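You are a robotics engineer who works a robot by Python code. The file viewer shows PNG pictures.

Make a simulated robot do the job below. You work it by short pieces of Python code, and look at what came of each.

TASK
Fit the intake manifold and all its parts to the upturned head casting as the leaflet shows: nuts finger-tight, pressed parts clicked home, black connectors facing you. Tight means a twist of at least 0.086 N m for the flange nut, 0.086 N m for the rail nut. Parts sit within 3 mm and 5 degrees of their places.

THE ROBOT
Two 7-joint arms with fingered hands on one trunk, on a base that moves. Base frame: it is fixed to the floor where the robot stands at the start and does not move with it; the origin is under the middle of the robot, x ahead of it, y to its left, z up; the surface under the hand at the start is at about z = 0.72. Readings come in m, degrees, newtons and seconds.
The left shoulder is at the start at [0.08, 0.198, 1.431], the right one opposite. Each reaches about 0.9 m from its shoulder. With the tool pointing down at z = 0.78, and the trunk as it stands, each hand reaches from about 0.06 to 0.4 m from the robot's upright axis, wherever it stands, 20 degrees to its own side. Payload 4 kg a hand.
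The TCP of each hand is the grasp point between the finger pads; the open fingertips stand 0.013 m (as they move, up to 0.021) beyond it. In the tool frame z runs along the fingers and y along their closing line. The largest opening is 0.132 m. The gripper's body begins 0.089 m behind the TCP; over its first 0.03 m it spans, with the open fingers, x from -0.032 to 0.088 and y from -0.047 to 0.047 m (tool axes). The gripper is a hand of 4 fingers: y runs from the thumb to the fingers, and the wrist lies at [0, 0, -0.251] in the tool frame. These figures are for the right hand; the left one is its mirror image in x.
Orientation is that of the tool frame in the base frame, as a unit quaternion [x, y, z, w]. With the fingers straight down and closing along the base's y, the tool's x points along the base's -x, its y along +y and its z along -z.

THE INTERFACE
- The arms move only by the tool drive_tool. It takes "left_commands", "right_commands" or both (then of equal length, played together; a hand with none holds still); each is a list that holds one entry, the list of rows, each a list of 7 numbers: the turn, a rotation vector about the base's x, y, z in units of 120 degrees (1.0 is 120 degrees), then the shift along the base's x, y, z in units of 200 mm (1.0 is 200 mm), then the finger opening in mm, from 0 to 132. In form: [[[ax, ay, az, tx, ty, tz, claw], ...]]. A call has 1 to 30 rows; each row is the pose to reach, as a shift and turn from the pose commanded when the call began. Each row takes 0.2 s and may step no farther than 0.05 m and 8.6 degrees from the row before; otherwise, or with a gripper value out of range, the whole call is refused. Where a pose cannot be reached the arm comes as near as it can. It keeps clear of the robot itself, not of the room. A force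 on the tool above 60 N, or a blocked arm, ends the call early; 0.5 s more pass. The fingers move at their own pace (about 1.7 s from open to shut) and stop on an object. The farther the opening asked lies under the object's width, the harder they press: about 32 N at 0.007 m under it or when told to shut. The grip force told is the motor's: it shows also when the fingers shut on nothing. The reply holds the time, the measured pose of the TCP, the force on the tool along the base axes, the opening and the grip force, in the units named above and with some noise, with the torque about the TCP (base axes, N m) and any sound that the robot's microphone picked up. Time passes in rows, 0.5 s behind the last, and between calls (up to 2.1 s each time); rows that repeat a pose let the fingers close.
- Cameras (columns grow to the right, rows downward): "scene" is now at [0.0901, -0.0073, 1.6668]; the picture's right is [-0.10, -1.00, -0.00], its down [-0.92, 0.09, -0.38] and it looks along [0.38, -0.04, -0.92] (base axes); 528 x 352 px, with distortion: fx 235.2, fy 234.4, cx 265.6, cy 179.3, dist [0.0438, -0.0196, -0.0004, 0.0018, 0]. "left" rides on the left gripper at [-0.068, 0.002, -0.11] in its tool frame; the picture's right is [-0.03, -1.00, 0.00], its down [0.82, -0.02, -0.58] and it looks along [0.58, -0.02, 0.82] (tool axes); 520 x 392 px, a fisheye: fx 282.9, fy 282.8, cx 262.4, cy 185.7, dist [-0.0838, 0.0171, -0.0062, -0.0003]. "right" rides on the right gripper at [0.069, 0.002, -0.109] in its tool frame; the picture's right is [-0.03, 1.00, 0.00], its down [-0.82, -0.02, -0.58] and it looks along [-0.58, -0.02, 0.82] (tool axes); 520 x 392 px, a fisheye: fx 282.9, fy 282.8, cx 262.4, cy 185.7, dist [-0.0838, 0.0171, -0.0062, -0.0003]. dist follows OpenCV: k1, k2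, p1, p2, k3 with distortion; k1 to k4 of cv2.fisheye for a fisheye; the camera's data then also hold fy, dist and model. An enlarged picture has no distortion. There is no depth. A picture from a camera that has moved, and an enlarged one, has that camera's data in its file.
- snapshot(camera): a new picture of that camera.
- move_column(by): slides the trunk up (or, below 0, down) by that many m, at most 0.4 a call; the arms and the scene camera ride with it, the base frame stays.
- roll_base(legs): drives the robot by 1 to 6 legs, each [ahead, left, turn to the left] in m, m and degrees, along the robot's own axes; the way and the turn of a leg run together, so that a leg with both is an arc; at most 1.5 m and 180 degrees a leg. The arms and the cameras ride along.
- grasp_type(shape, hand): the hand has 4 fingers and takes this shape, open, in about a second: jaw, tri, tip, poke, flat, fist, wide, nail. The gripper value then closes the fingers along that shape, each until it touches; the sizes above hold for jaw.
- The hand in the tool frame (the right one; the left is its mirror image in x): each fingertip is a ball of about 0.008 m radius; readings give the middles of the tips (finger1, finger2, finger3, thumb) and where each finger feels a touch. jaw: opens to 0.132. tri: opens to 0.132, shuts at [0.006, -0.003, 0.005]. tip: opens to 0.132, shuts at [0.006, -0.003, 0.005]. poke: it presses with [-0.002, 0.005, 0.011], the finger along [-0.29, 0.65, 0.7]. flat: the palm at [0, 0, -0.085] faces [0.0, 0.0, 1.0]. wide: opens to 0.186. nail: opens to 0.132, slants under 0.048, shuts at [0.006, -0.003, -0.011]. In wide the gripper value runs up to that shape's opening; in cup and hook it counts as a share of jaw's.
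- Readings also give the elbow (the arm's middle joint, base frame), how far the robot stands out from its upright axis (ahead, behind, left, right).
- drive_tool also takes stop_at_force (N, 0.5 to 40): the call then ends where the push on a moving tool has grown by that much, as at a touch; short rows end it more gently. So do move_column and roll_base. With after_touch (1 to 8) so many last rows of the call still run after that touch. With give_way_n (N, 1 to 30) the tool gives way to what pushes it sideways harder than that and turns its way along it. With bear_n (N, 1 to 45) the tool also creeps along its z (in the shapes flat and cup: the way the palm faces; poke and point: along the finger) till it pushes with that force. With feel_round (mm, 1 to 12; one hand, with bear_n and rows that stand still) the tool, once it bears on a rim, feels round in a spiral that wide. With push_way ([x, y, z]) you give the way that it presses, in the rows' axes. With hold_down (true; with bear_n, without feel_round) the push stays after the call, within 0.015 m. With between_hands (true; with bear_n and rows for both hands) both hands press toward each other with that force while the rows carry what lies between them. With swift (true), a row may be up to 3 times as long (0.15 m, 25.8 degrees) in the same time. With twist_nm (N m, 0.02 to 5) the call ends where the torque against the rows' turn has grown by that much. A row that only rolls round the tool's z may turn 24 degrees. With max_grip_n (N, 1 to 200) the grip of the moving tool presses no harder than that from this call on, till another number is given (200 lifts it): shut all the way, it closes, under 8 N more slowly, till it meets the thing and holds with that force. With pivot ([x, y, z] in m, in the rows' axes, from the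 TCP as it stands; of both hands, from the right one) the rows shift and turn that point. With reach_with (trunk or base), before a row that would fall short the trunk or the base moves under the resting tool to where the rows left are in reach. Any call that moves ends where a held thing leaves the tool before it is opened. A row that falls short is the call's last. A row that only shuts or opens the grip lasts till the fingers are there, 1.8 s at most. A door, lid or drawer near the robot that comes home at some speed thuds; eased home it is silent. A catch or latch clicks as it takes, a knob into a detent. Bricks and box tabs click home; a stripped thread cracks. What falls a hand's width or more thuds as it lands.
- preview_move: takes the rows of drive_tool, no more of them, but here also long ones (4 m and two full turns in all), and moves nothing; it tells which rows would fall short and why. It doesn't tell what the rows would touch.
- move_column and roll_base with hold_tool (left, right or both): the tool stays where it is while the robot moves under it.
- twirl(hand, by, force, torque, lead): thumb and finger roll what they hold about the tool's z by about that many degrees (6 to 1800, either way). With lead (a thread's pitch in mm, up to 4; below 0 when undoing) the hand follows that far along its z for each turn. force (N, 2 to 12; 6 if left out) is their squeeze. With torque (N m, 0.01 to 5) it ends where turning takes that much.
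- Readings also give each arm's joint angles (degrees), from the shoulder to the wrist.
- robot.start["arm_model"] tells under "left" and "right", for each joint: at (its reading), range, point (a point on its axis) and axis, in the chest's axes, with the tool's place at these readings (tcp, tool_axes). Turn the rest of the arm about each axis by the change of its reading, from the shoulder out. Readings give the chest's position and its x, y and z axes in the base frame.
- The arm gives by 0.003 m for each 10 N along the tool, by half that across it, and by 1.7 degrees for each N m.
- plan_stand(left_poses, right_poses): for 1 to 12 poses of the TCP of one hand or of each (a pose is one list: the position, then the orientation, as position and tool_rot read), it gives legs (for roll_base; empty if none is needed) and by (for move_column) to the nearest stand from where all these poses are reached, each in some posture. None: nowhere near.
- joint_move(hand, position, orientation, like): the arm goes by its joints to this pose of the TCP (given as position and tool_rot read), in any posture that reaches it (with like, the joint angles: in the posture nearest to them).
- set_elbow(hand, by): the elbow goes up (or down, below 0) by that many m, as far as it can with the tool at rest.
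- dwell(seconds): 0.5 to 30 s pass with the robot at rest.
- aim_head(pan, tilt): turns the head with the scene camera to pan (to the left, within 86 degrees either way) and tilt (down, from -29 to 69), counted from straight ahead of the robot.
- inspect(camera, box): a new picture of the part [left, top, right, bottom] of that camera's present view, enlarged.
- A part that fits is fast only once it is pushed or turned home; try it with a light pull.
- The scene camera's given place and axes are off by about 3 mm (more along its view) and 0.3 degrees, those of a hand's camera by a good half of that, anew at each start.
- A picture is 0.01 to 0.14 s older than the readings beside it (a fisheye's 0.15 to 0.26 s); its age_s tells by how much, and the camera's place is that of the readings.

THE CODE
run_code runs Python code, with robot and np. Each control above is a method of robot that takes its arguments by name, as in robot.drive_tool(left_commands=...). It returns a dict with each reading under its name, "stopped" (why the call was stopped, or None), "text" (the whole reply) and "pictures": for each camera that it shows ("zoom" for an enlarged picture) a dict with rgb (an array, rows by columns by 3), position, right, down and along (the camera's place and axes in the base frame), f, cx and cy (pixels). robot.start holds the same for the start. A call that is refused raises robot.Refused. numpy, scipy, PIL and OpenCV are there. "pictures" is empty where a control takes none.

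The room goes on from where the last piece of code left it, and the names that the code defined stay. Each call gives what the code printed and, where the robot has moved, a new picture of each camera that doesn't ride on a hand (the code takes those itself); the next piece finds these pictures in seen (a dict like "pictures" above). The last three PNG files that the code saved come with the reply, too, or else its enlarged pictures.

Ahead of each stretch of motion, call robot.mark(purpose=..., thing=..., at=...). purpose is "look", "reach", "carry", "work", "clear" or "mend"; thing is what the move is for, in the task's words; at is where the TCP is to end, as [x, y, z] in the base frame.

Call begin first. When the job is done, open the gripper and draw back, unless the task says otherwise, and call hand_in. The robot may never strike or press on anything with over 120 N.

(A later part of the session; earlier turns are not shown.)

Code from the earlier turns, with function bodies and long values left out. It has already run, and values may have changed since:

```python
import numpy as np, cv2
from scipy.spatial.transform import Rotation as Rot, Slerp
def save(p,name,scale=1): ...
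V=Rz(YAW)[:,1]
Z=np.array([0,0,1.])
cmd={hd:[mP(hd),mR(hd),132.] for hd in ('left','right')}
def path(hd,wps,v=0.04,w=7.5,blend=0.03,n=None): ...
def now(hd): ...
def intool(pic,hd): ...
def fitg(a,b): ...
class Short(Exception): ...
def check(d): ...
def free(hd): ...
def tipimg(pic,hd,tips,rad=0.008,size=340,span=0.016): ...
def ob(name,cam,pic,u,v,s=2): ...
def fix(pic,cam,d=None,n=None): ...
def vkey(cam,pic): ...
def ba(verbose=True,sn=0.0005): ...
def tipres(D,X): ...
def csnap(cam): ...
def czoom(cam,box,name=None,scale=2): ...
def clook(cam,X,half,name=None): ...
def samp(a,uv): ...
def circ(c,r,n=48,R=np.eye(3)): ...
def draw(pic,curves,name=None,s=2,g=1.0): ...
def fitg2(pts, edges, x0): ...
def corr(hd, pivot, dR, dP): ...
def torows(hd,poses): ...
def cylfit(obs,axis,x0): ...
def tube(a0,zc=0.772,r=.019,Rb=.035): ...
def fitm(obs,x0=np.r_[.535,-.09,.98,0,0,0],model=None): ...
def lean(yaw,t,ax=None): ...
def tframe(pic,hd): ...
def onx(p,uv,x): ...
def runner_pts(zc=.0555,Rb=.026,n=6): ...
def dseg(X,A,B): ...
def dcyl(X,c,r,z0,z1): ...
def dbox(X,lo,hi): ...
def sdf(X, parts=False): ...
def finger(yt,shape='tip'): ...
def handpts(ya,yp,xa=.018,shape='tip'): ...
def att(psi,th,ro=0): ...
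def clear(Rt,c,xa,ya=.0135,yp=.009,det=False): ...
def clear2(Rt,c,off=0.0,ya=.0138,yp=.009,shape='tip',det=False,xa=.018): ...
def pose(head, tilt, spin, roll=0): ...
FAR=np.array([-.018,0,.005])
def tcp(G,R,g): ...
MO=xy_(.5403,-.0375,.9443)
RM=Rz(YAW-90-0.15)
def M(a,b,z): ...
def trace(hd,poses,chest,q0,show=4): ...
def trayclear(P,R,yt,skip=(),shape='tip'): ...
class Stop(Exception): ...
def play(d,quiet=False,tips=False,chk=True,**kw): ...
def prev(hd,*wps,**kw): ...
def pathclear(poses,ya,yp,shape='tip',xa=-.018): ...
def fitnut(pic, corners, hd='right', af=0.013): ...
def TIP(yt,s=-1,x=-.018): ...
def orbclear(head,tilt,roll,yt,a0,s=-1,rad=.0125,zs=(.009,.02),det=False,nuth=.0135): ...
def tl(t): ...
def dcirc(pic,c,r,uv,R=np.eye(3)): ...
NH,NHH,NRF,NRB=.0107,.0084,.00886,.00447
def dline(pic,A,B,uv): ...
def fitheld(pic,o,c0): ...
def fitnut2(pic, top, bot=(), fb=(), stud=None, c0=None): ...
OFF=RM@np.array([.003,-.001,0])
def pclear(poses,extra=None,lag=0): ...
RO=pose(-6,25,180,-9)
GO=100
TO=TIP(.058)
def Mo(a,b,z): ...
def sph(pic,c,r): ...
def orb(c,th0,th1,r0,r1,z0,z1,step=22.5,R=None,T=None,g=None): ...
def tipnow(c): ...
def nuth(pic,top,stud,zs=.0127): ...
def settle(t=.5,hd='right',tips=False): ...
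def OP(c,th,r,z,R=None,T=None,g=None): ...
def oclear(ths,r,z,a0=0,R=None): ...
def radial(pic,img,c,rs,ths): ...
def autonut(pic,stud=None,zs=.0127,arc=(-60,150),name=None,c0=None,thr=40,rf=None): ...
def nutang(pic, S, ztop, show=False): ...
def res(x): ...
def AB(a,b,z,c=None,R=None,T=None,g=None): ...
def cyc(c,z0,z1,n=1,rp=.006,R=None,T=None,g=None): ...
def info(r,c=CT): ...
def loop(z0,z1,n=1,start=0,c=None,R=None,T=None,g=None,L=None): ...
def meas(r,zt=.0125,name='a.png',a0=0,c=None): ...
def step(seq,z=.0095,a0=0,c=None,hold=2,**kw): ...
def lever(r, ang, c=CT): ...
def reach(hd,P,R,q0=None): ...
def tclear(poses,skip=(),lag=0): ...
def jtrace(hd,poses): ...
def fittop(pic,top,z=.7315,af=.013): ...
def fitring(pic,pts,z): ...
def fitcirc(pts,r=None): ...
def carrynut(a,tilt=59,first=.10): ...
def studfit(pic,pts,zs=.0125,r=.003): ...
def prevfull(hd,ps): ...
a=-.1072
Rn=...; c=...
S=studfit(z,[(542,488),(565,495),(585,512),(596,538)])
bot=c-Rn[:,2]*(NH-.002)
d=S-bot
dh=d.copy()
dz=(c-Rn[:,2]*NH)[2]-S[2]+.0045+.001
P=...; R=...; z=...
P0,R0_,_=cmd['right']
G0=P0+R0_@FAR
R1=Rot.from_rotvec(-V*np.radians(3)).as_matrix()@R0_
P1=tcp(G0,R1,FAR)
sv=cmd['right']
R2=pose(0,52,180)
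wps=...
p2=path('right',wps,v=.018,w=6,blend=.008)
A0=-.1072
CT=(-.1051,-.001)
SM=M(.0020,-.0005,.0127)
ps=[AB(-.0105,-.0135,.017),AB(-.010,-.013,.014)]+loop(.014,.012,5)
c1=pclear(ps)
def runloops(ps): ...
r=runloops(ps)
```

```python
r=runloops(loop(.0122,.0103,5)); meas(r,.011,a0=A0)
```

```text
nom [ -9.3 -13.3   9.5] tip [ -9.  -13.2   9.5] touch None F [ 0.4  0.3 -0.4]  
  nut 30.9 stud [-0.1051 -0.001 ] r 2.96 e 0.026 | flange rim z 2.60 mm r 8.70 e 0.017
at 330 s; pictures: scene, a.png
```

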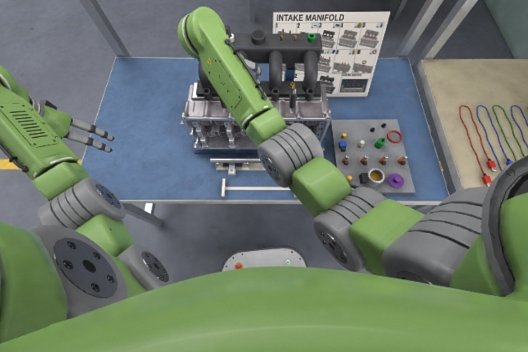

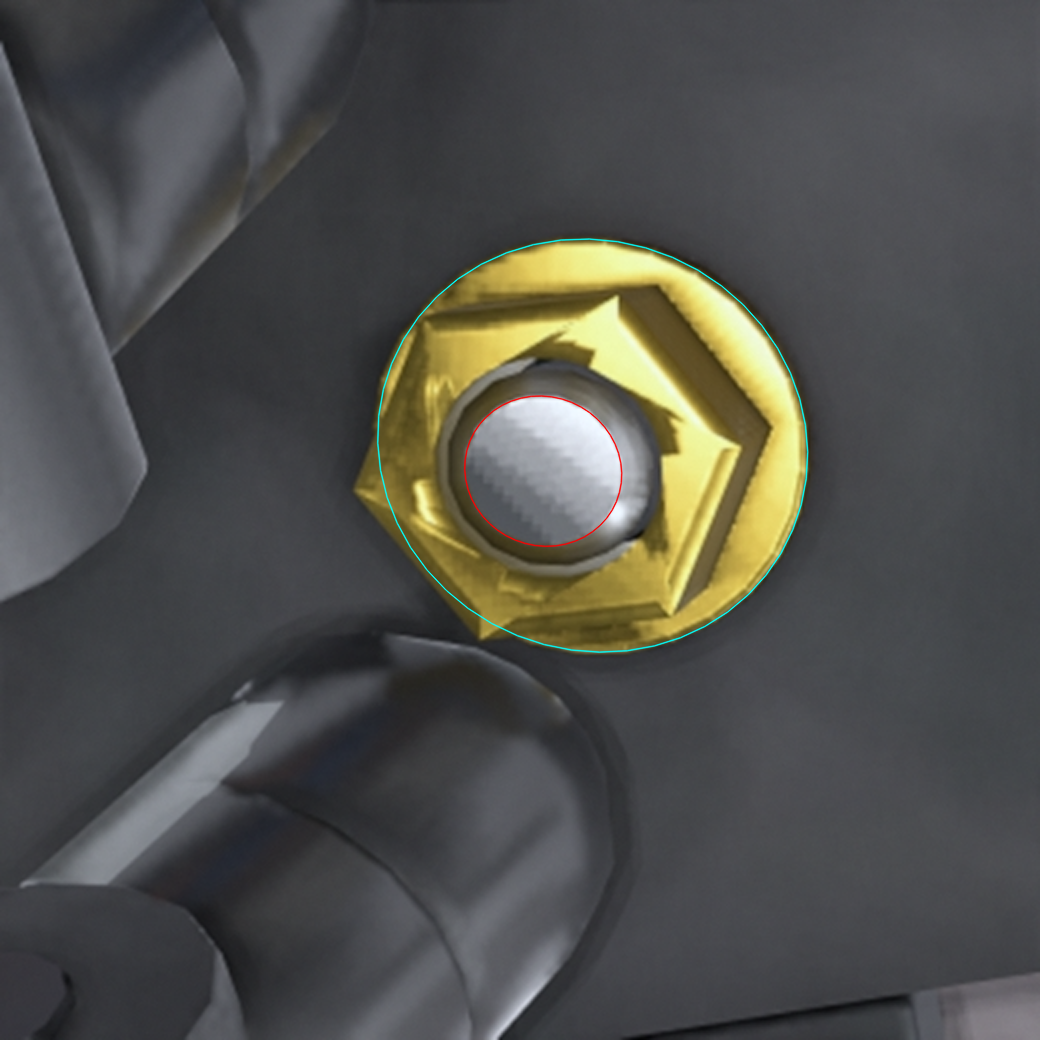

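```python
r=runloops(loop(.0102,.0102,1)); meas(r,.011,a0=A0)
```

```text
nom [ -9.1 -12.2   9.8] tip [ -9.  -12.6   9.5] touch None F [-0.1  0.1  0. ]  
  nut 31.2 stud [-0.1039 -0.0007] r 3.33 e 0.198 | flange rim z 6.83 mm r 8.74 e 0.079
at 333 s; pictures: scene, a.png
```

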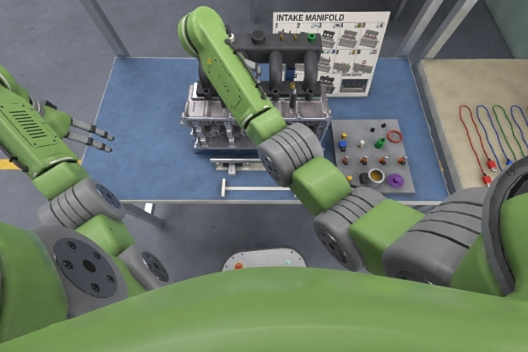

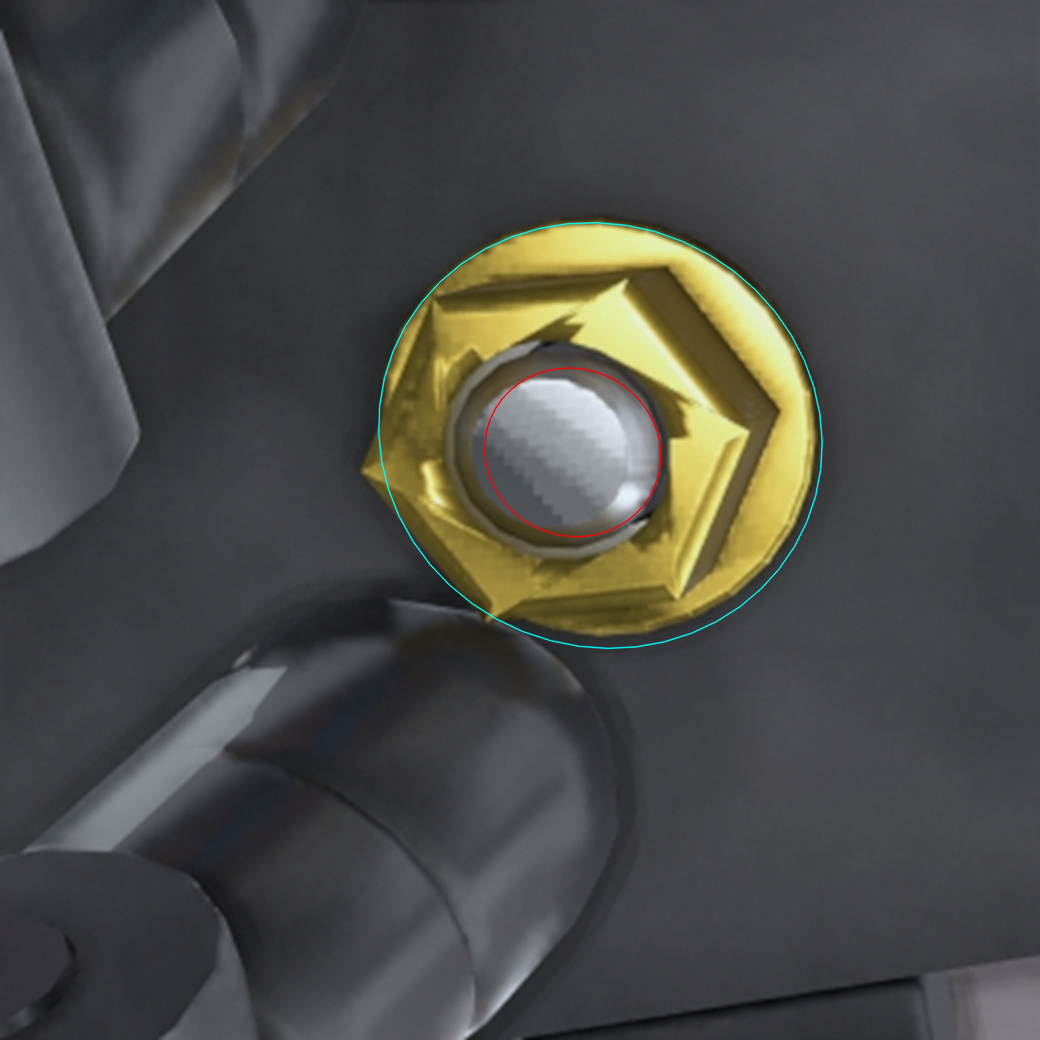

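```python
tiles=[]
def step(seq,z=.0095,hold=2,**kw):
    ps=[AB(a/1e3,b/1e3,z) for a,b in seq]; r=play({'right':ps+[ps[-1]]*hold},quiet=True,chk=False,**kw); print(seq[-1],end=' '); info(r,CT)
    q=clook('right',Mo(A0,0,0.011),0.016); tiles.append(q['rgb']); print('  nut %.1f'%nutang(q,SM+RM[:,0]*A0,MO[2]+.011)); return r
r=step(((-14,-8),(-13,-3),(-7,-2.5),(-2,-2.5),(2,-2.2),(5,-2)),z=.0115)
save(np.hstack(tiles),'a.png')
```

```text
(5, -2) nom [ 0.1 -2.1 16.6] tip [-5.  -1.8 16.4] touch [-5.8 -0.8  9.9] F [-6.6 -0.6  4.3] th -98 r 5.9 tq(cw) -0.002 
  nut 30.0
at 335 s; pictures: scene, a.png
```

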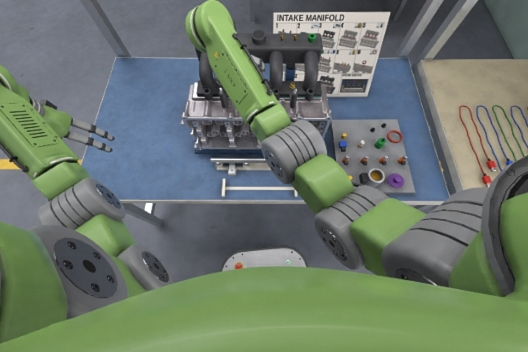

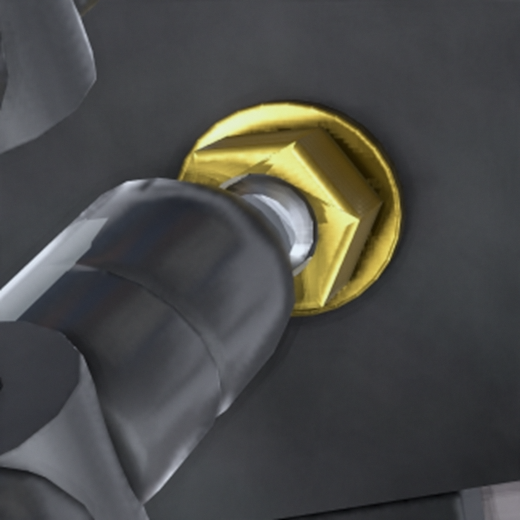

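```python
tiles=[]
ps=[AB(.004,-.002,.008),AB(.0045,-.002,.0055)]; play({'right':ps},quiet=True,chk=False)
r=step(((7,-1),),z=.005)
save(np.hstack(tiles),'a.png')
```

```text
(7, -1) nom [-0.3 -1.4 15.1] tip [-4.7 -0.4 14.5] touch [-5.3  1.2  7.2] F [-12.2  -1.5  11. ] th -77 r 5.4 tq(cw) 0.022 
  nut 29.3
at 337 s; pictures: scene, a.png
```

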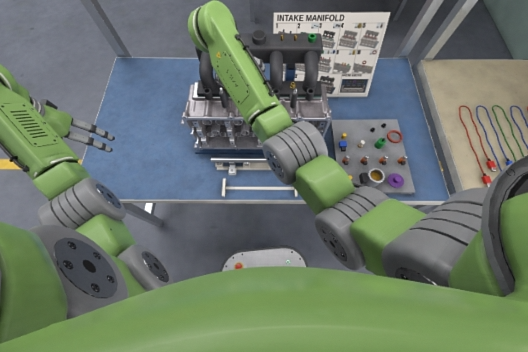

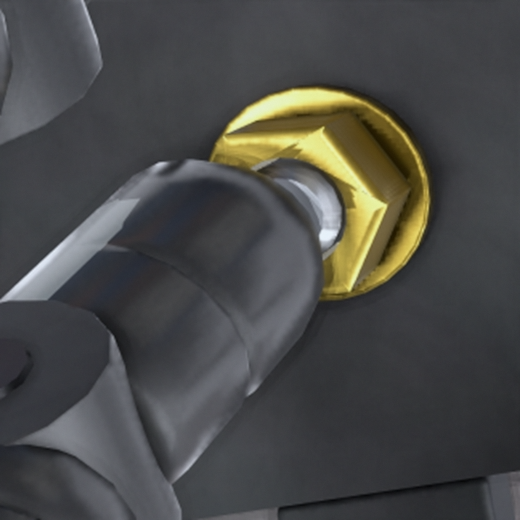

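```python
tiles=[]
for q in ((10,2.5),(12,5.5),(13.5,8)):
    r=step((q,),z=.0055)
    P,R=now('right'); t=(P+R@np.array(r['right_fingertips'][2])-MO)@RM
    if t[0]-CT[0]>.001: break
save(np.hstack(tiles),'a.png')
```

```text
(10, 2.5) nom [-0.3  0.9 15.7] tip [-4.7  2.  15.1] touch [-6.9  2.5  7.9] F [-16.9  -2.3   9.5] th -70 r 7.3 tq(cw) 0.058 
  nut 52.3
(12, 5.5) nom [ 1.9  2.  15.3] tip [-2.3  2.1 16.8] touch [-5.3  2.4  8.3] F [-20.2  -4.4   8.9] th -66 r 5.8 tq(cw) 0.072 
  nut 58.5
(13.5, 8) nom [ 1.9  3.2 15.2] tip [-2.9  3.6 14.9] touch [-6.9  3.8  8.1] F [-20.9  -7.7   9.1] th -61 r 7.9 tq(cw) 0.132 
  nut 2.9
at 339 s; pictures: scene, a.png
```

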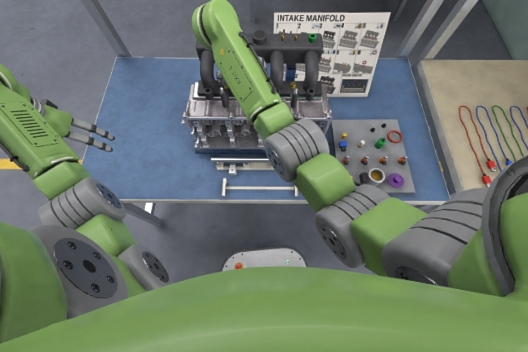

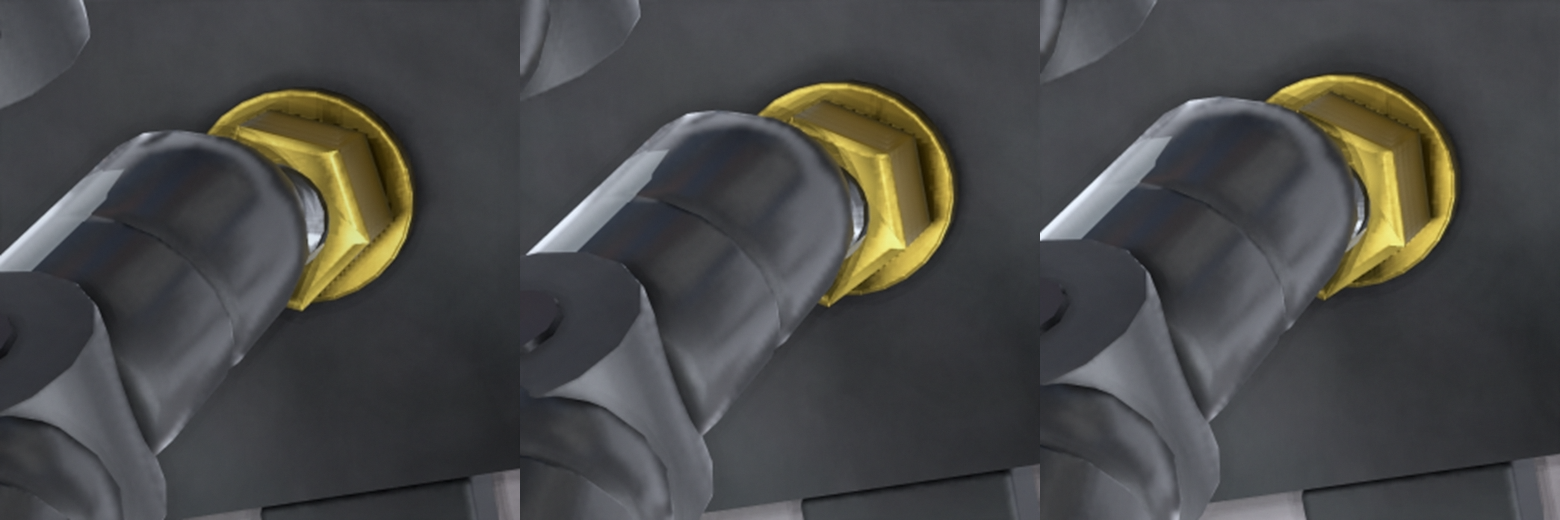

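```python
ps=[AB(a/1e3,b/1e3,z/1e3) for a,b,z in ((9,6,6.5),(4,5,8),(-1,4,10),(-6,3.5,12),(-10,3,15),(-12,1,21),(-11,-2,30))]
robot.mark(purpose='clear',thing='flange nut on the left stud',at=ps[-1][0].tolist())
r=play({'right':ps+[ps[-1]]},quiet=True,chk=False); info(r,CT); z=clook('right',Mo(A0,0,0.011),0.018,'b.png'); print('left nut %.1f'%nutang(z,SM+RM[:,0]*A0,MO[2]+.011))
a=.1072
wps=[(tcp(Mo(A0-.004,-.012,.088),RO,TO),RO,GO),(tcp(Mo(a-.006,-.012,.088),RO,TO),RO,GO),(tcp(Mo(a-.008,-.010,.04),RO,TO),RO,GO),(tcp(Mo(a-.0105,-.012,.023),RO,TO),RO,GO)]
ps=path('right',wps,v=.03,blend=.012); c1=pclear(ps); print(len(ps),c1); assert c1[0]>2
robot.mark(purpose='reach',thing='flange nut on the right stud',at=ps[-1][0].tolist())
r=play({'right':ps+[ps[-1]]*2},tips=True)
A0=a; CT=(a+.003,-.001); meas(r,.0165,a0=a); print('cmd',((cmd['right'][0]+RO@TO-MO)@RM-np.r_[CT,0])*1e3)
```

```text
nom [-10.5  -2.3  29.6] tip [-8.1 -2.1 29.6] touch None F [-0.2 -1.   0. ]  
left nut 0.5
13 (8.5, (12, 'runner', 40))
R t344.5 [ 0.5128 -0.2451  0.987 ] uv [ 0.534  -0.1948] yaw 168.3 tilt [ 22.1 -12.7] F [-0.2, 0.3, 0.1] M [0.0, -0.02, 0.0] op 0.0996 gf 0.1
   tips [[0.018, 0.0581, 0.0051], [-0.0176, 0.0588, 0.0061], [-0.0182, -0.0582, 0.0052], [0.0173, -0.0579, 0.0051]]
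   | right_mean force: [-0.05, 0.16, 0.22] | stops so far: 1
nom [ -9.5 -13.1  21.8] tip [ -9.7 -13.2  21.5] touch None F [-0.2 -0.1  0.2]  
  nut 6.9 stud [ 0.1097 -0.0003] r 2.96 e 0.019 | flange rim z 7.58 mm r 8.74 e 0.025
cmd [-10.5 -12.   23. ]
at 345 s; pictures: scene, b.png, a.png
```

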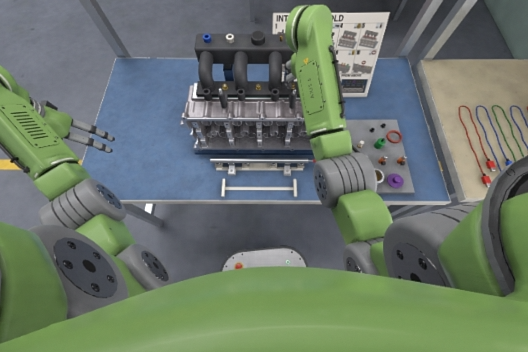

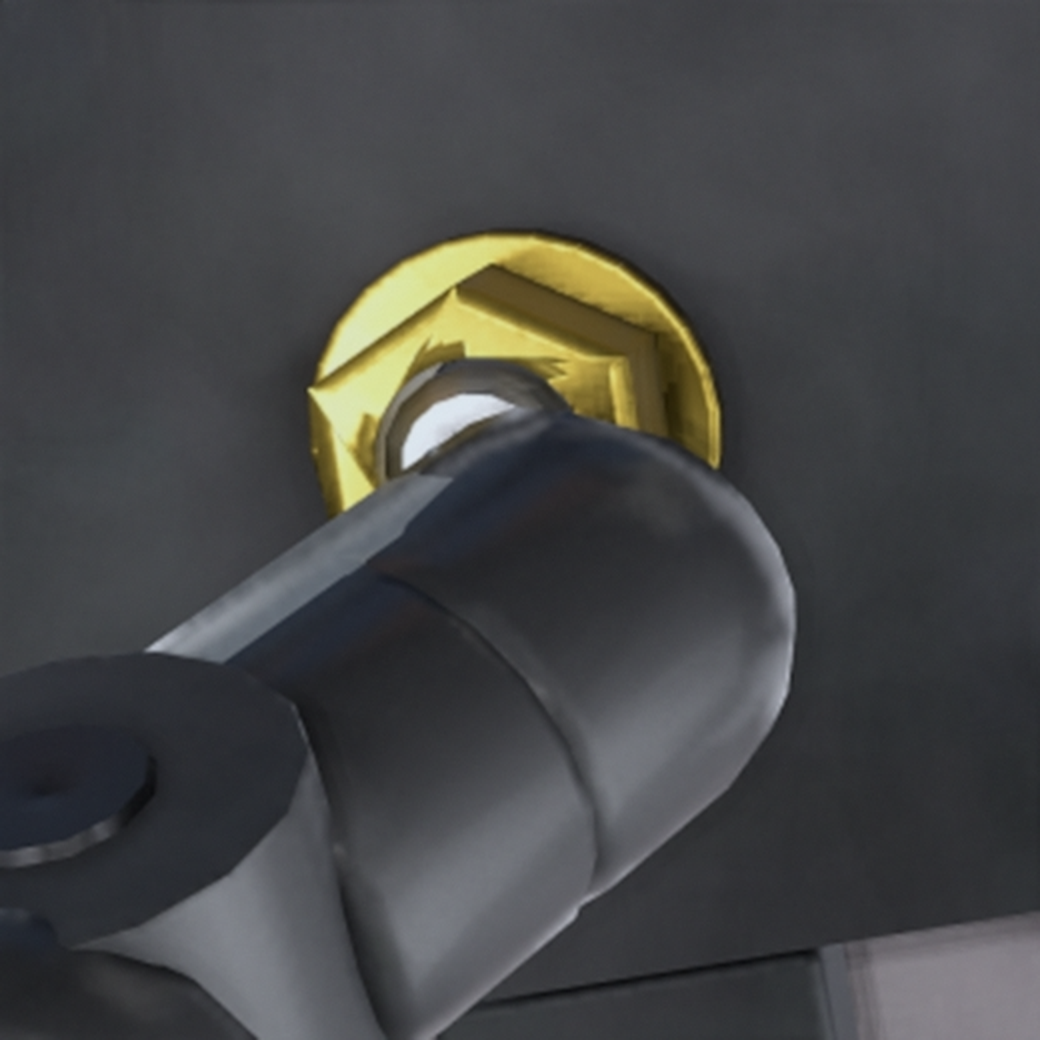

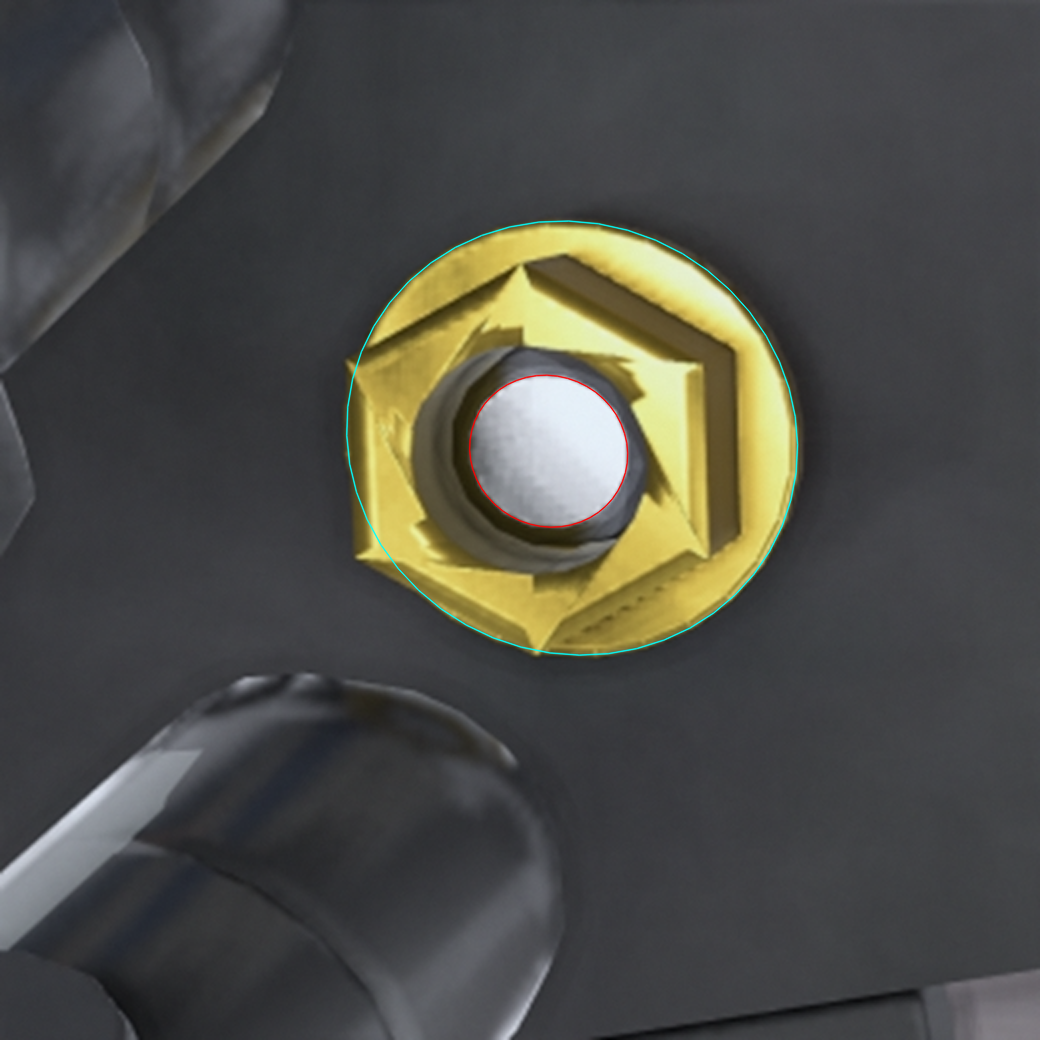

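```python
CT=(.1102,-.0006); CM=(.1099,.0005); SM=M(.0025,-.0003,.0127)
robot.mark(purpose='work',thing='flange nut on the right stud',at=AB(-.0095,-.013,.0105)[0].tolist())
ps=[AB(-.0105,-.0135,.018),AB(-.010,-.013,.015)]+loop(.015,.0112,8); print(pclear(ps))
r=runloops(ps); meas(r,.012,a0=A0)
```

```text
(3.2, (97, 'flange', 12))
nom [ -9.4 -13.6  10.1] tip [ -9.6 -13.7   9.8] touch None F [-0.   0.1  0.2]  
  nut 41.0 stud [ 0.1092 -0.0008] r 2.97 e 0.027 | flange rim z 3.08 mm r 8.77 e 0.026
at 367 s; pictures: scene, a.png
```

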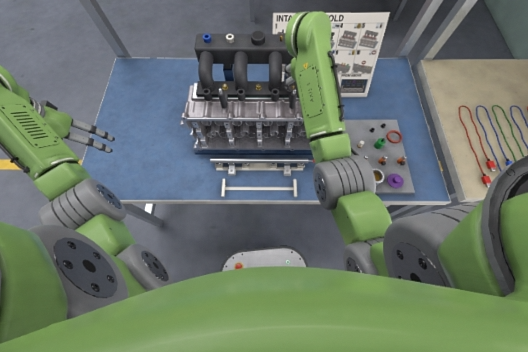

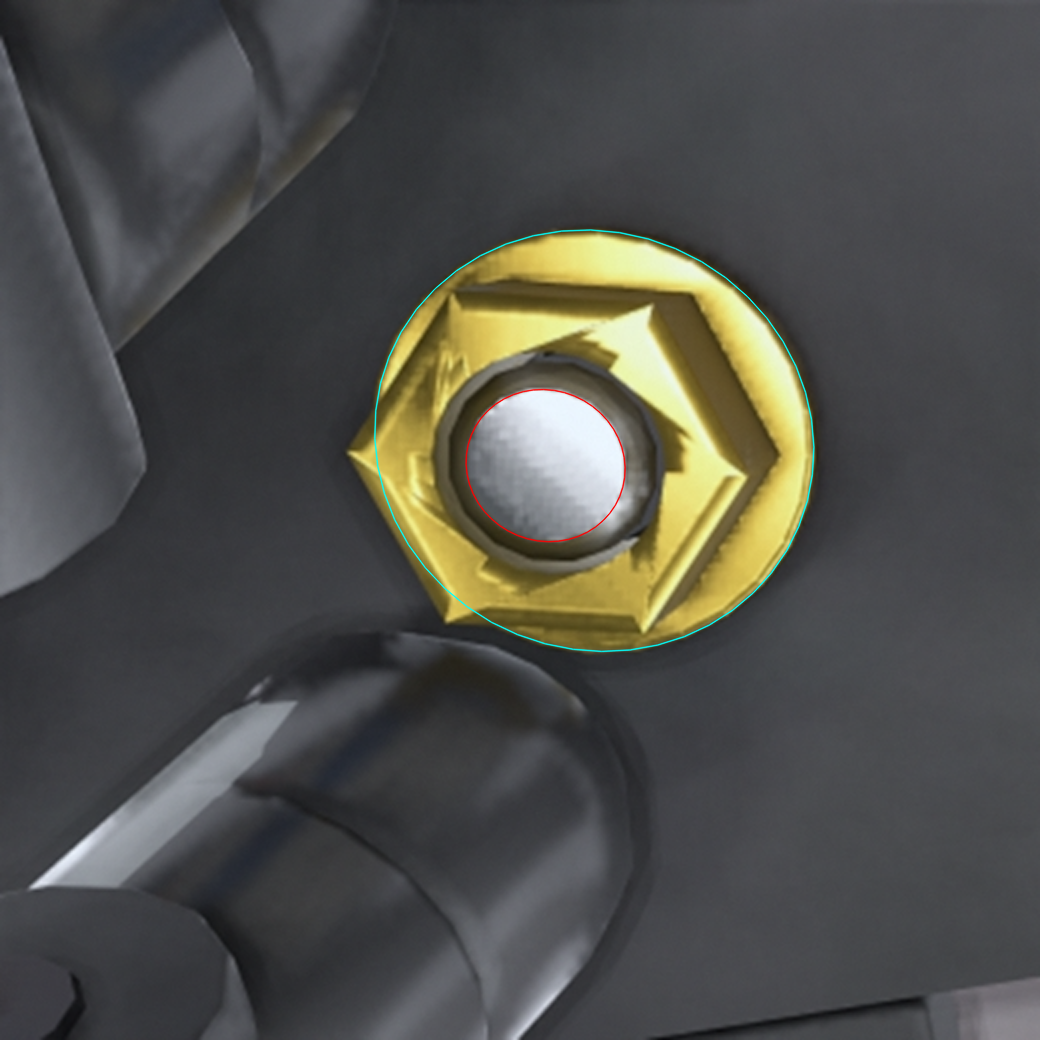

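```python
r=runloops(loop(.011,.0105,2)); meas(r,.011,a0=A0)
```

```text
nom [ -8.3 -13.1   9.5] tip [ -8.4 -13.1   9.2] touch None F [-0.  -0.2 -0.2]  
  nut 54.1 stud [ 0.1109 -0.0006] r 2.96 e 0.022 | flange rim z 2.55 mm r 8.73 e 0.031
at 372 s; pictures: scene, a.png
```

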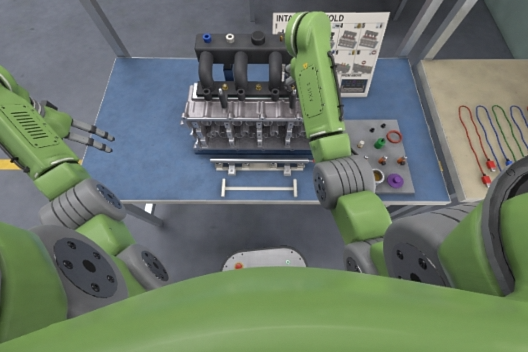

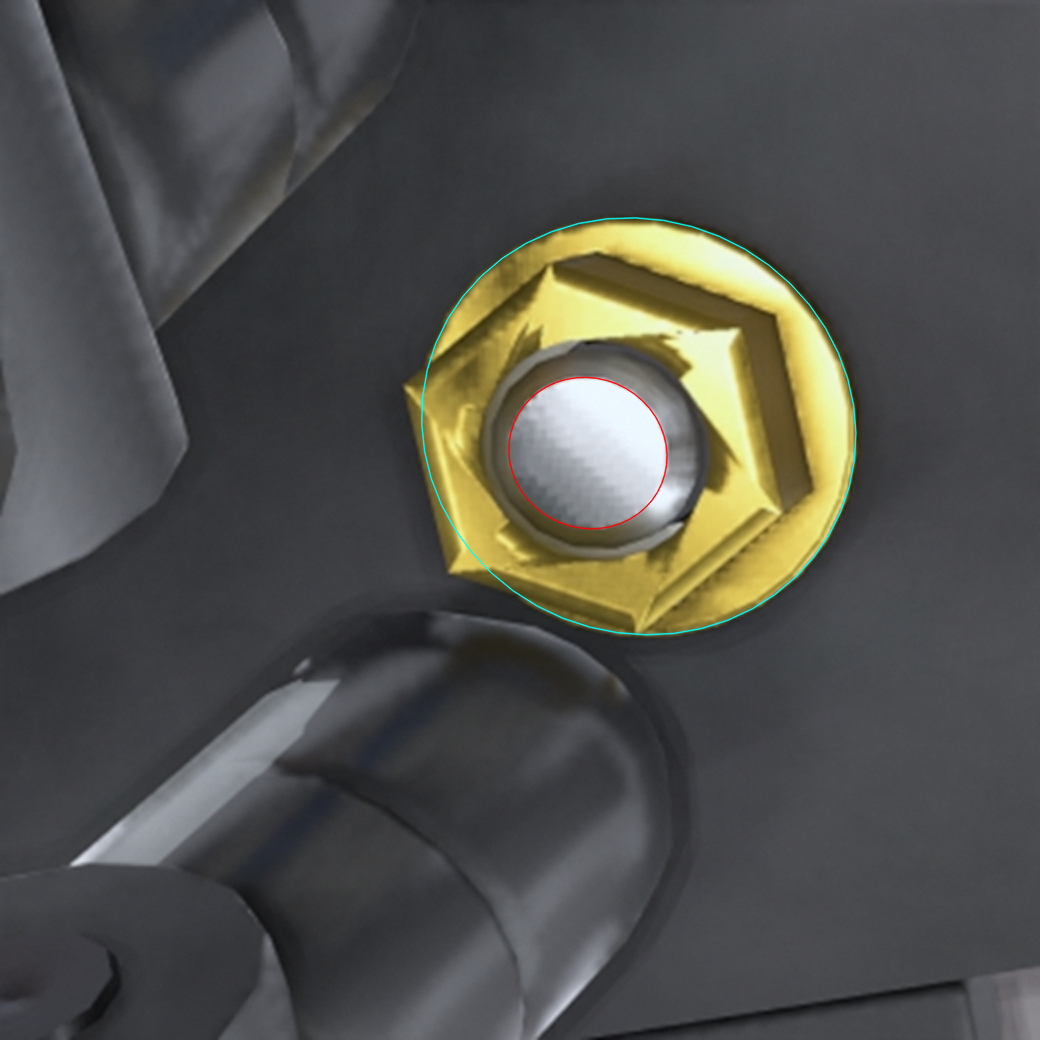

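```python
for hdg in (-6,-15,-22,-28,-34):
  for t,ro in ((25,-9),(18,-9),(18,-5)):
    R=pose(hdg,t,180,ro); o=[]
    for a_,b_,z_ in ((-13,3,12),(-3,2,14),(2,4,14),(12,10,10)):
        q=AB(a_/1e3,b_/1e3,z_/1e3,c=(.1102,-.001),R=R); H=handpts(.058,.058,-.018); W=(H[:,:3]@q[1].T+q[0]-OFF-MO)@RM; d=sdf(W,True); d.pop('flange'); d.pop('bracket')
        k=min(d,key=lambda k:(d[k]-H[:,3]).min()); o.append((k,round((d[k]-H[:,3]).min()*1e3,1)))
    print(hdg,t,ro,o,reach('right',q[0],q[1])[0])
```

```text
-6 25 -9 [('runner', np.float64(4.2)), ('runner', np.float64(14.4)), ('runner', np.float64(19.2)), ('runner', np.float64(13.9))] [  -4.    6.   61.   47.  129.  112. -116.]
-6 18 -9 [('runner', np.float64(4.6)), ('runner', np.float64(14.7)), ('runner', np.float64(19.3)), ('runner', np.float64(13.9))] [  -4.   15.   54.   44.  126.  121. -121.]
-6 18 -5 [('runner', np.float64(6.4)), ('runner', np.float64(16.5)), ('runner', np.float64(21.3)), ('runner', np.float64(13.9))] [  -2.   14.   55.   44.  131.  119. -120.]
-15 25 -9 [('runner', np.float64(3.1)), ('runner', np.float64(13.2)), ('runner', np.float64(17.6)), ('runner', np.float64(13.9))] [  -6.    7.   61.   46.  123.  115. -108.]
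-15 18 -9 [('runner', np.float64(3.1)), ('runner', np.float64(13.3)), ('runner', np.float64(17.6)), ('runner', np.float64(13.3))] [  -5.   15.   56.   42.  122.  123. -113.]
-15 18 -5 [('runner', np.float64(5.1)), ('runner', np.float64(15.3)), ('runner', np.float64(19.9)), ('runner', np.float64(10.6))] [  -3.   13.   58.   43.  127.  121. -112.]
-22 25 -9 [('runner', np.float64(1.6)), ('runner', np.float64(11.5)), ('runner', np.float64(15.6)), ('runner', np.float64(11.7))] [  -7.    8.   61.   45.  119.  118. -103.]
-22 18 -9 [('runner', np.float64(1.8)), ('runner', np.float64(11.9)), ('runner', np.float64(16.3)), ('runner', np.float64(10.1))] [  -6.   15.   59.   38.  119.  124. -107.]
-22 18 -5 [('runner', np.float64(4.1)), ('runner', np.float64(14.2)), ('runner', np.float64(17.1)), ('runner', np.float64(7.5))] [  -4.   12.   59.   41.  124.  123. -106.]
-28 25 -9 [('runner', np.float64(0.0)), ('runner', np.float64(9.9)), ('runner', np.float64(14.1)), ('runner', np.float64(9.2))] [ -8.   9.  61.  43. 115. 121. -98.]
-28 18 -9 [('runner', np.float64(0.7)), ('runner', np.float64(10.8)), ('runner', np.float64(15.2)), ('runner', np.float64(7.5))] [  -6.   15.   58.   37.  116.  127. -102.]
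-28 18 -5 [('runner', np.float64(3.2)), ('runner', np.float64(13.3)), ('runner', np.float64(14.6)), ('runner', np.float64(5.0))] [  -5.   12.   59.   41.  121.  125. -101.]
-34 25 -9 [('runner', np.float64(-1.6)), ('runner', np.float64(8.4)), ('runner', np.float64(12.5)), ('runner', np.float64(6.8))] [ -9.  10.  60.  42. 112. 125. -94.]
-34 18 -9 [('runner', np.float64(-0.3)), ('runner', np.float64(9.9)), ('runner', np.float64(13.5)), ('runner', np.float64(4.9))] [ -7.  16.  58.  36. 114. 130. -98.]
-34 18 -5 [('runner', np.float64(2.1)), ('runner', np.float64(12.3)), ('runner', np.float64(12.0)), ('runner', np.float64(2.5))] [ -6.  13.  59.  40. 118. 128. -96.]
at 372 s; pictures: none, as the robot has not moved
```

```python
RT=pose(-26,23,180,-8); cs,sn=np.cos(np.radians(20)),np.sin(np.radians(20))
def ABr(a,b,z,R=None): return AB((a*cs+b*sn)/1e3,(-a*sn+b*cs)/1e3,z/1e3,R=RT if R is None else R)
def stepr(ps,hold=2):
    r=play({'right':ps+[ps[-1]]*hold},quiet=True); info(r,CT)
    q=clook('right',Mo(A0,0,0.011),0.016); tiles.append(q['rgb']); ang=nutang(q,SM+RM[:,0]*A0,MO[2]+.011)
    F=np.array(r['right_mean force'])@RM; th=np.radians((ang-(-100))%60-100 if False else ((ang+85)%60)-85); c=.0075*np.array([np.sin(th),np.cos(th)])
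    print('  nut %.1f corner %.0f torque %.3f'%(ang,np.degrees(th),c[0]*F[1]-c[1]*F[0])); return r
tiles=[]
ps=[AB(-.011,-.0115,.0115,R=pose(-12,25,180,-9)),AB(-.0125,-.008,.012,R=pose(-19,24,180,-8.5)),ABr(-12,-5,12),ABr(-7,-2.5,11.5),ABr(-2,-2,10.5),ABr(2,-2,8.5),ABr(5,-1.5,6.5),ABr(7,-.5,5.5)]
r=stepr(ps); save(np.hstack(tiles),'a.png')
```

```text
nom [-3.2 -4.4  8.5] tip [-12.7  -0.2   9. ] touch [-8.8 -1.4  8.7] F [-13.5   0.1   2.7] th -99 r 8.9 tq(cw) -0.020 
  nut 58.4 corner -62 torque 0.047
at 374 s; pictures: scene, a.png
```

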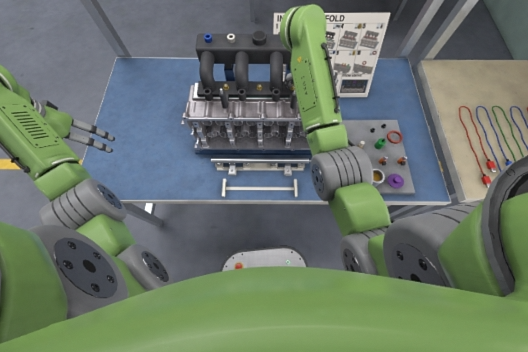

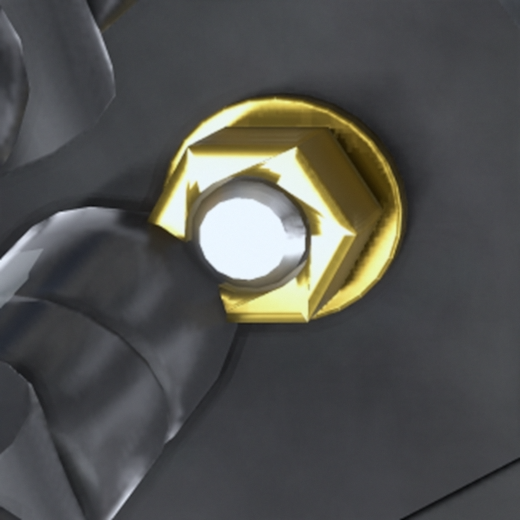

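```python
tiles=[]
r=stepr([ABr(4,-1,8),ABr(2.5,-1,11),ABr(3,-1,12.5),ABr(4,-1,12)],hold=1); save(np.hstack(tiles),'a.png')
```

```text
nom [ 5.1 -1.7 10.8] tip [12.1 -4.6 10.7] touch [ 4.5 -3.7  9.5] F [ 2.6 -1.8  1.7] th 129 r 5.8 tq(cw) 0.002 
Traceback (most recent call last):
  File "code187", line 2, in <module>
    r=stepr([ABr(4,-1,8),ABr(2.5,-1,11),ABr(3,-1,12.5),ABr(4,-1,12)],hold=1); save(np.hstack(tiles),'a.png')
  File "code186", line 6, in stepr
    F=np.array(r['right_mean force'])@RM; th=np.radians((ang-(-100))%60-100 if False else ((ang+85)%60)-85); c=.0075*np.array([np.sin(th),np.cos(th)])
               ~^^^^^^^^^^^^^^^^^^^^
KeyError: 'right_mean force'
at 376 s; pictures: scene, 993_zoom.png
```

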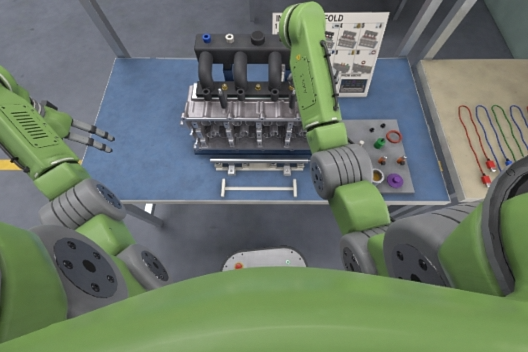

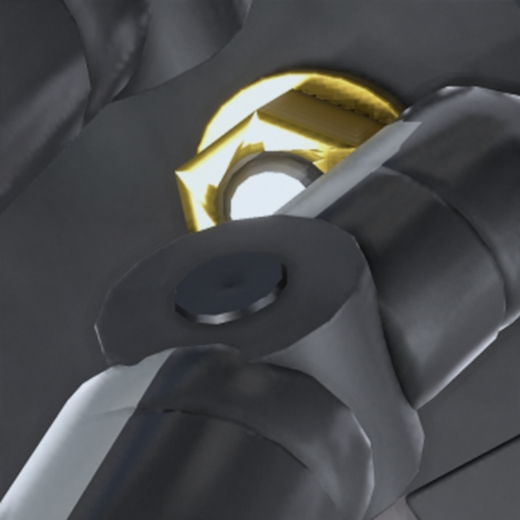

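```python
ps=[ABr(7,-1,15),ABr(6,-2,23),ABr(-1,-3,26),ABr(-8,-4,25),ABr(-10,-5,23)]
r=play({'right':ps+[ps[-1]]*2},quiet=True); meas(r,.011,a0=A0)
```

```text
nom [-9.8 -2.2 22.3] tip [-10.   -1.6  23.2] touch None F [-0.5  0.   0.2]  
  nut 20.5 stud [ 0.1105 -0.0013] r 2.98 e 0.018 | flange rim z 2.86 mm r 8.75 e 0.024
at 378 s; pictures: scene, a.png
```

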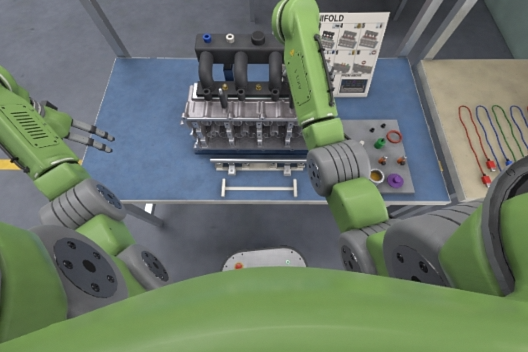

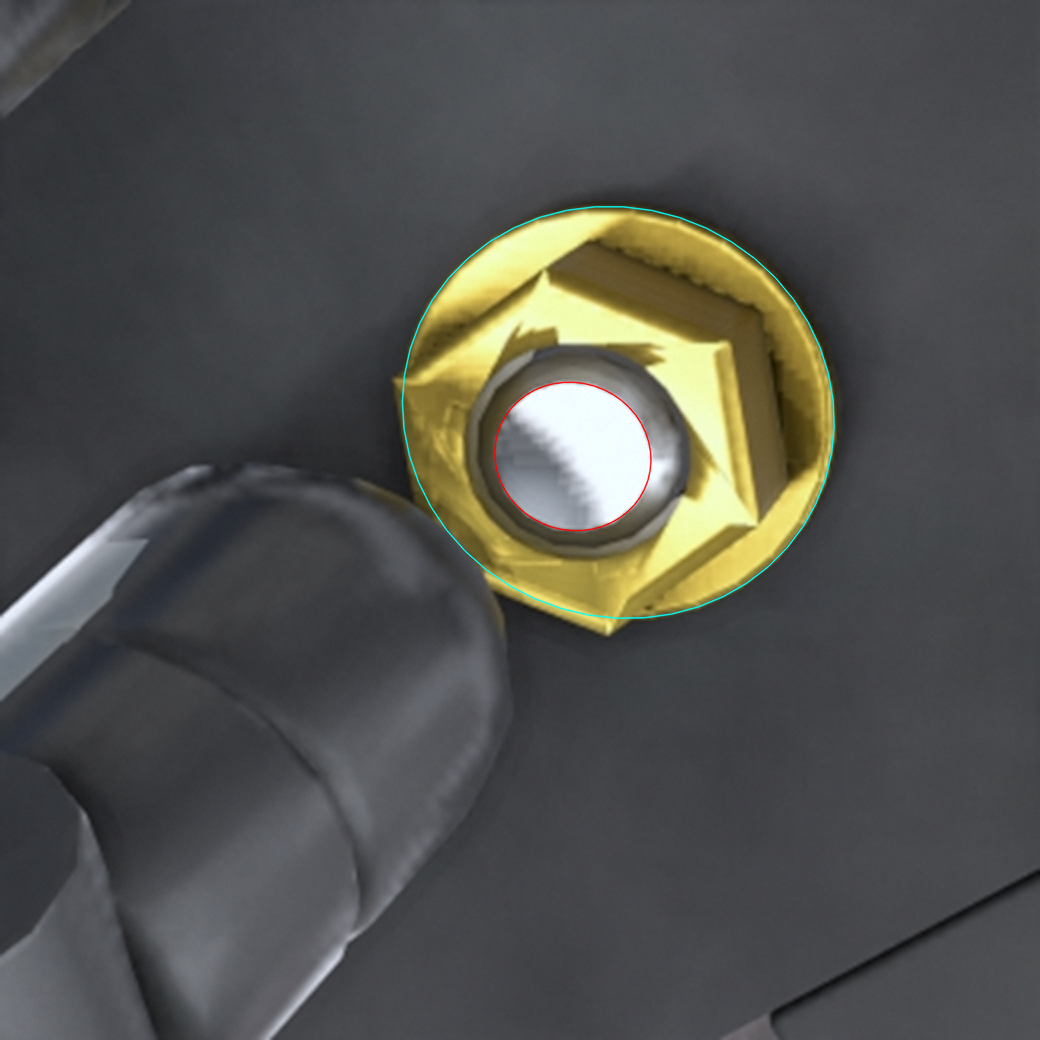

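```python
def sethead(hdg,t=24,ro=-8.5):
    global RT,cs,sn,PHI
    RT=pose(hdg,t,180,ro); PHI=-(hdg+6); cs,sn=np.cos(np.radians(PHI)),np.sin(np.radians(PHI))
def stepr(ps,hold=2):
    r=play({'right':ps+[ps[-1]]*hold},quiet=True); info(r,CT)
    q=clook('right',Mo(A0,0,0.011),0.016); tiles.append(q['rgb']); ang=nutang(q,M(CT[0],CT[1],.0127),MO[2]+.011)
    F=np.array(r.get('right_mean force') or r['right_force'])@RM; rel=(ang-PHI-10)%60+10; th=np.radians(rel-120+PHI); c=.0075*np.array([np.sin(th),np.cos(th)])
    print('  nut %.1f rel %.1f corner %.0f torque %.3f'%(ang,rel,np.degrees(th),c[0]*F[1]-c[1]*F[0])); return r
def hclear(ps):
    w=[]
    for q in ps:
        H=handpts(.058,.058,-.018); W=(H[:,:3]@q[1].T+q[0]-OFF-MO)@RM; d=sdf(W,True); d.pop('flange'); d.pop('bracket')
        k=min(d,key=lambda k:(d[k]-H[:,3]).min()); w.append((round((d[k]-H[:,3]).min()*1e3,1),k))
    return min(w)
sethead(9); tiles=[]
ps=[AB(-.009,-.002,.023,R=pose(hh,24,180,-8.5)) for hh in (-20,-13,-6,1)]+[ABr(-8,-1.5,22),ABr(-7.5,-1.5,17),ABr(-7,-1.5,12),ABr(-5,-1.5,8.5),ABr(-1,-1.5,7),ABr(3,-1.5,6.5)]
print(hclear(ps),hclear([ABr(2,3,14),ABr(12,10,10)]))
robot.mark(purpose='work',thing='flange nut on the right stud',at=ps[-1][0].tolist())
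r=stepr(ps); save(np.hstack(tiles),'a.png')
```

```text
(np.float64(5.3), 'runner') (np.float64(13.6), 'runner')
nom [ 0.3 -1.3 15.5] tip [-4.6 -2.5 15.5] touch [-4.  -2.2  9. ] F [-2.  -2.  13.4] th -119 r 4.6 tq(cw) 0.003 
  nut 22.1 rel 37.1 corner -98 torque 0.013
at 380 s; pictures: scene, a.png
```

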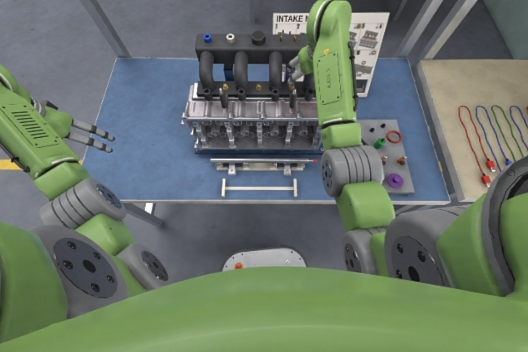

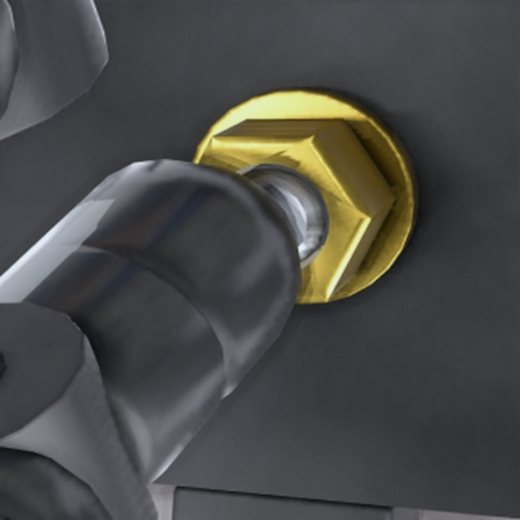

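```python
tiles=[]
def pushes(L,z=7):
    for q in L:
        r=stepr([ABr(*q,z)])
        P,R=now('right'); t=(P+R@np.array(r['right_fingertips'][2])-MO)@RM
        if t[0]-CT[0]>.001: print('slipped'); break
    save(np.hstack(tiles),'a.png')
pushes(((7,0),(10,2.5)))
```

```text
nom [ 0.6  1.1 16.1] tip [-5.1 -0.2 16.2] touch [-7.3  0.1  8.7] F [-7.9 -3.6 13.2] th -89 r 7.3 tq(cw) 0.027 
  nut 34.6 rel 49.6 corner -85 torque 0.032
nom [-0.8  1.8 15.3] tip [-6.3  0.6 15.7] touch [-7.9 -0.2  7. ] F [-15.   -4.4  10.7] th -91 r 7.9 tq(cw) 0.032 
  nut 49.5 rel 64.5 corner -70 torque 0.068
at 383 s; pictures: scene, a.png
```

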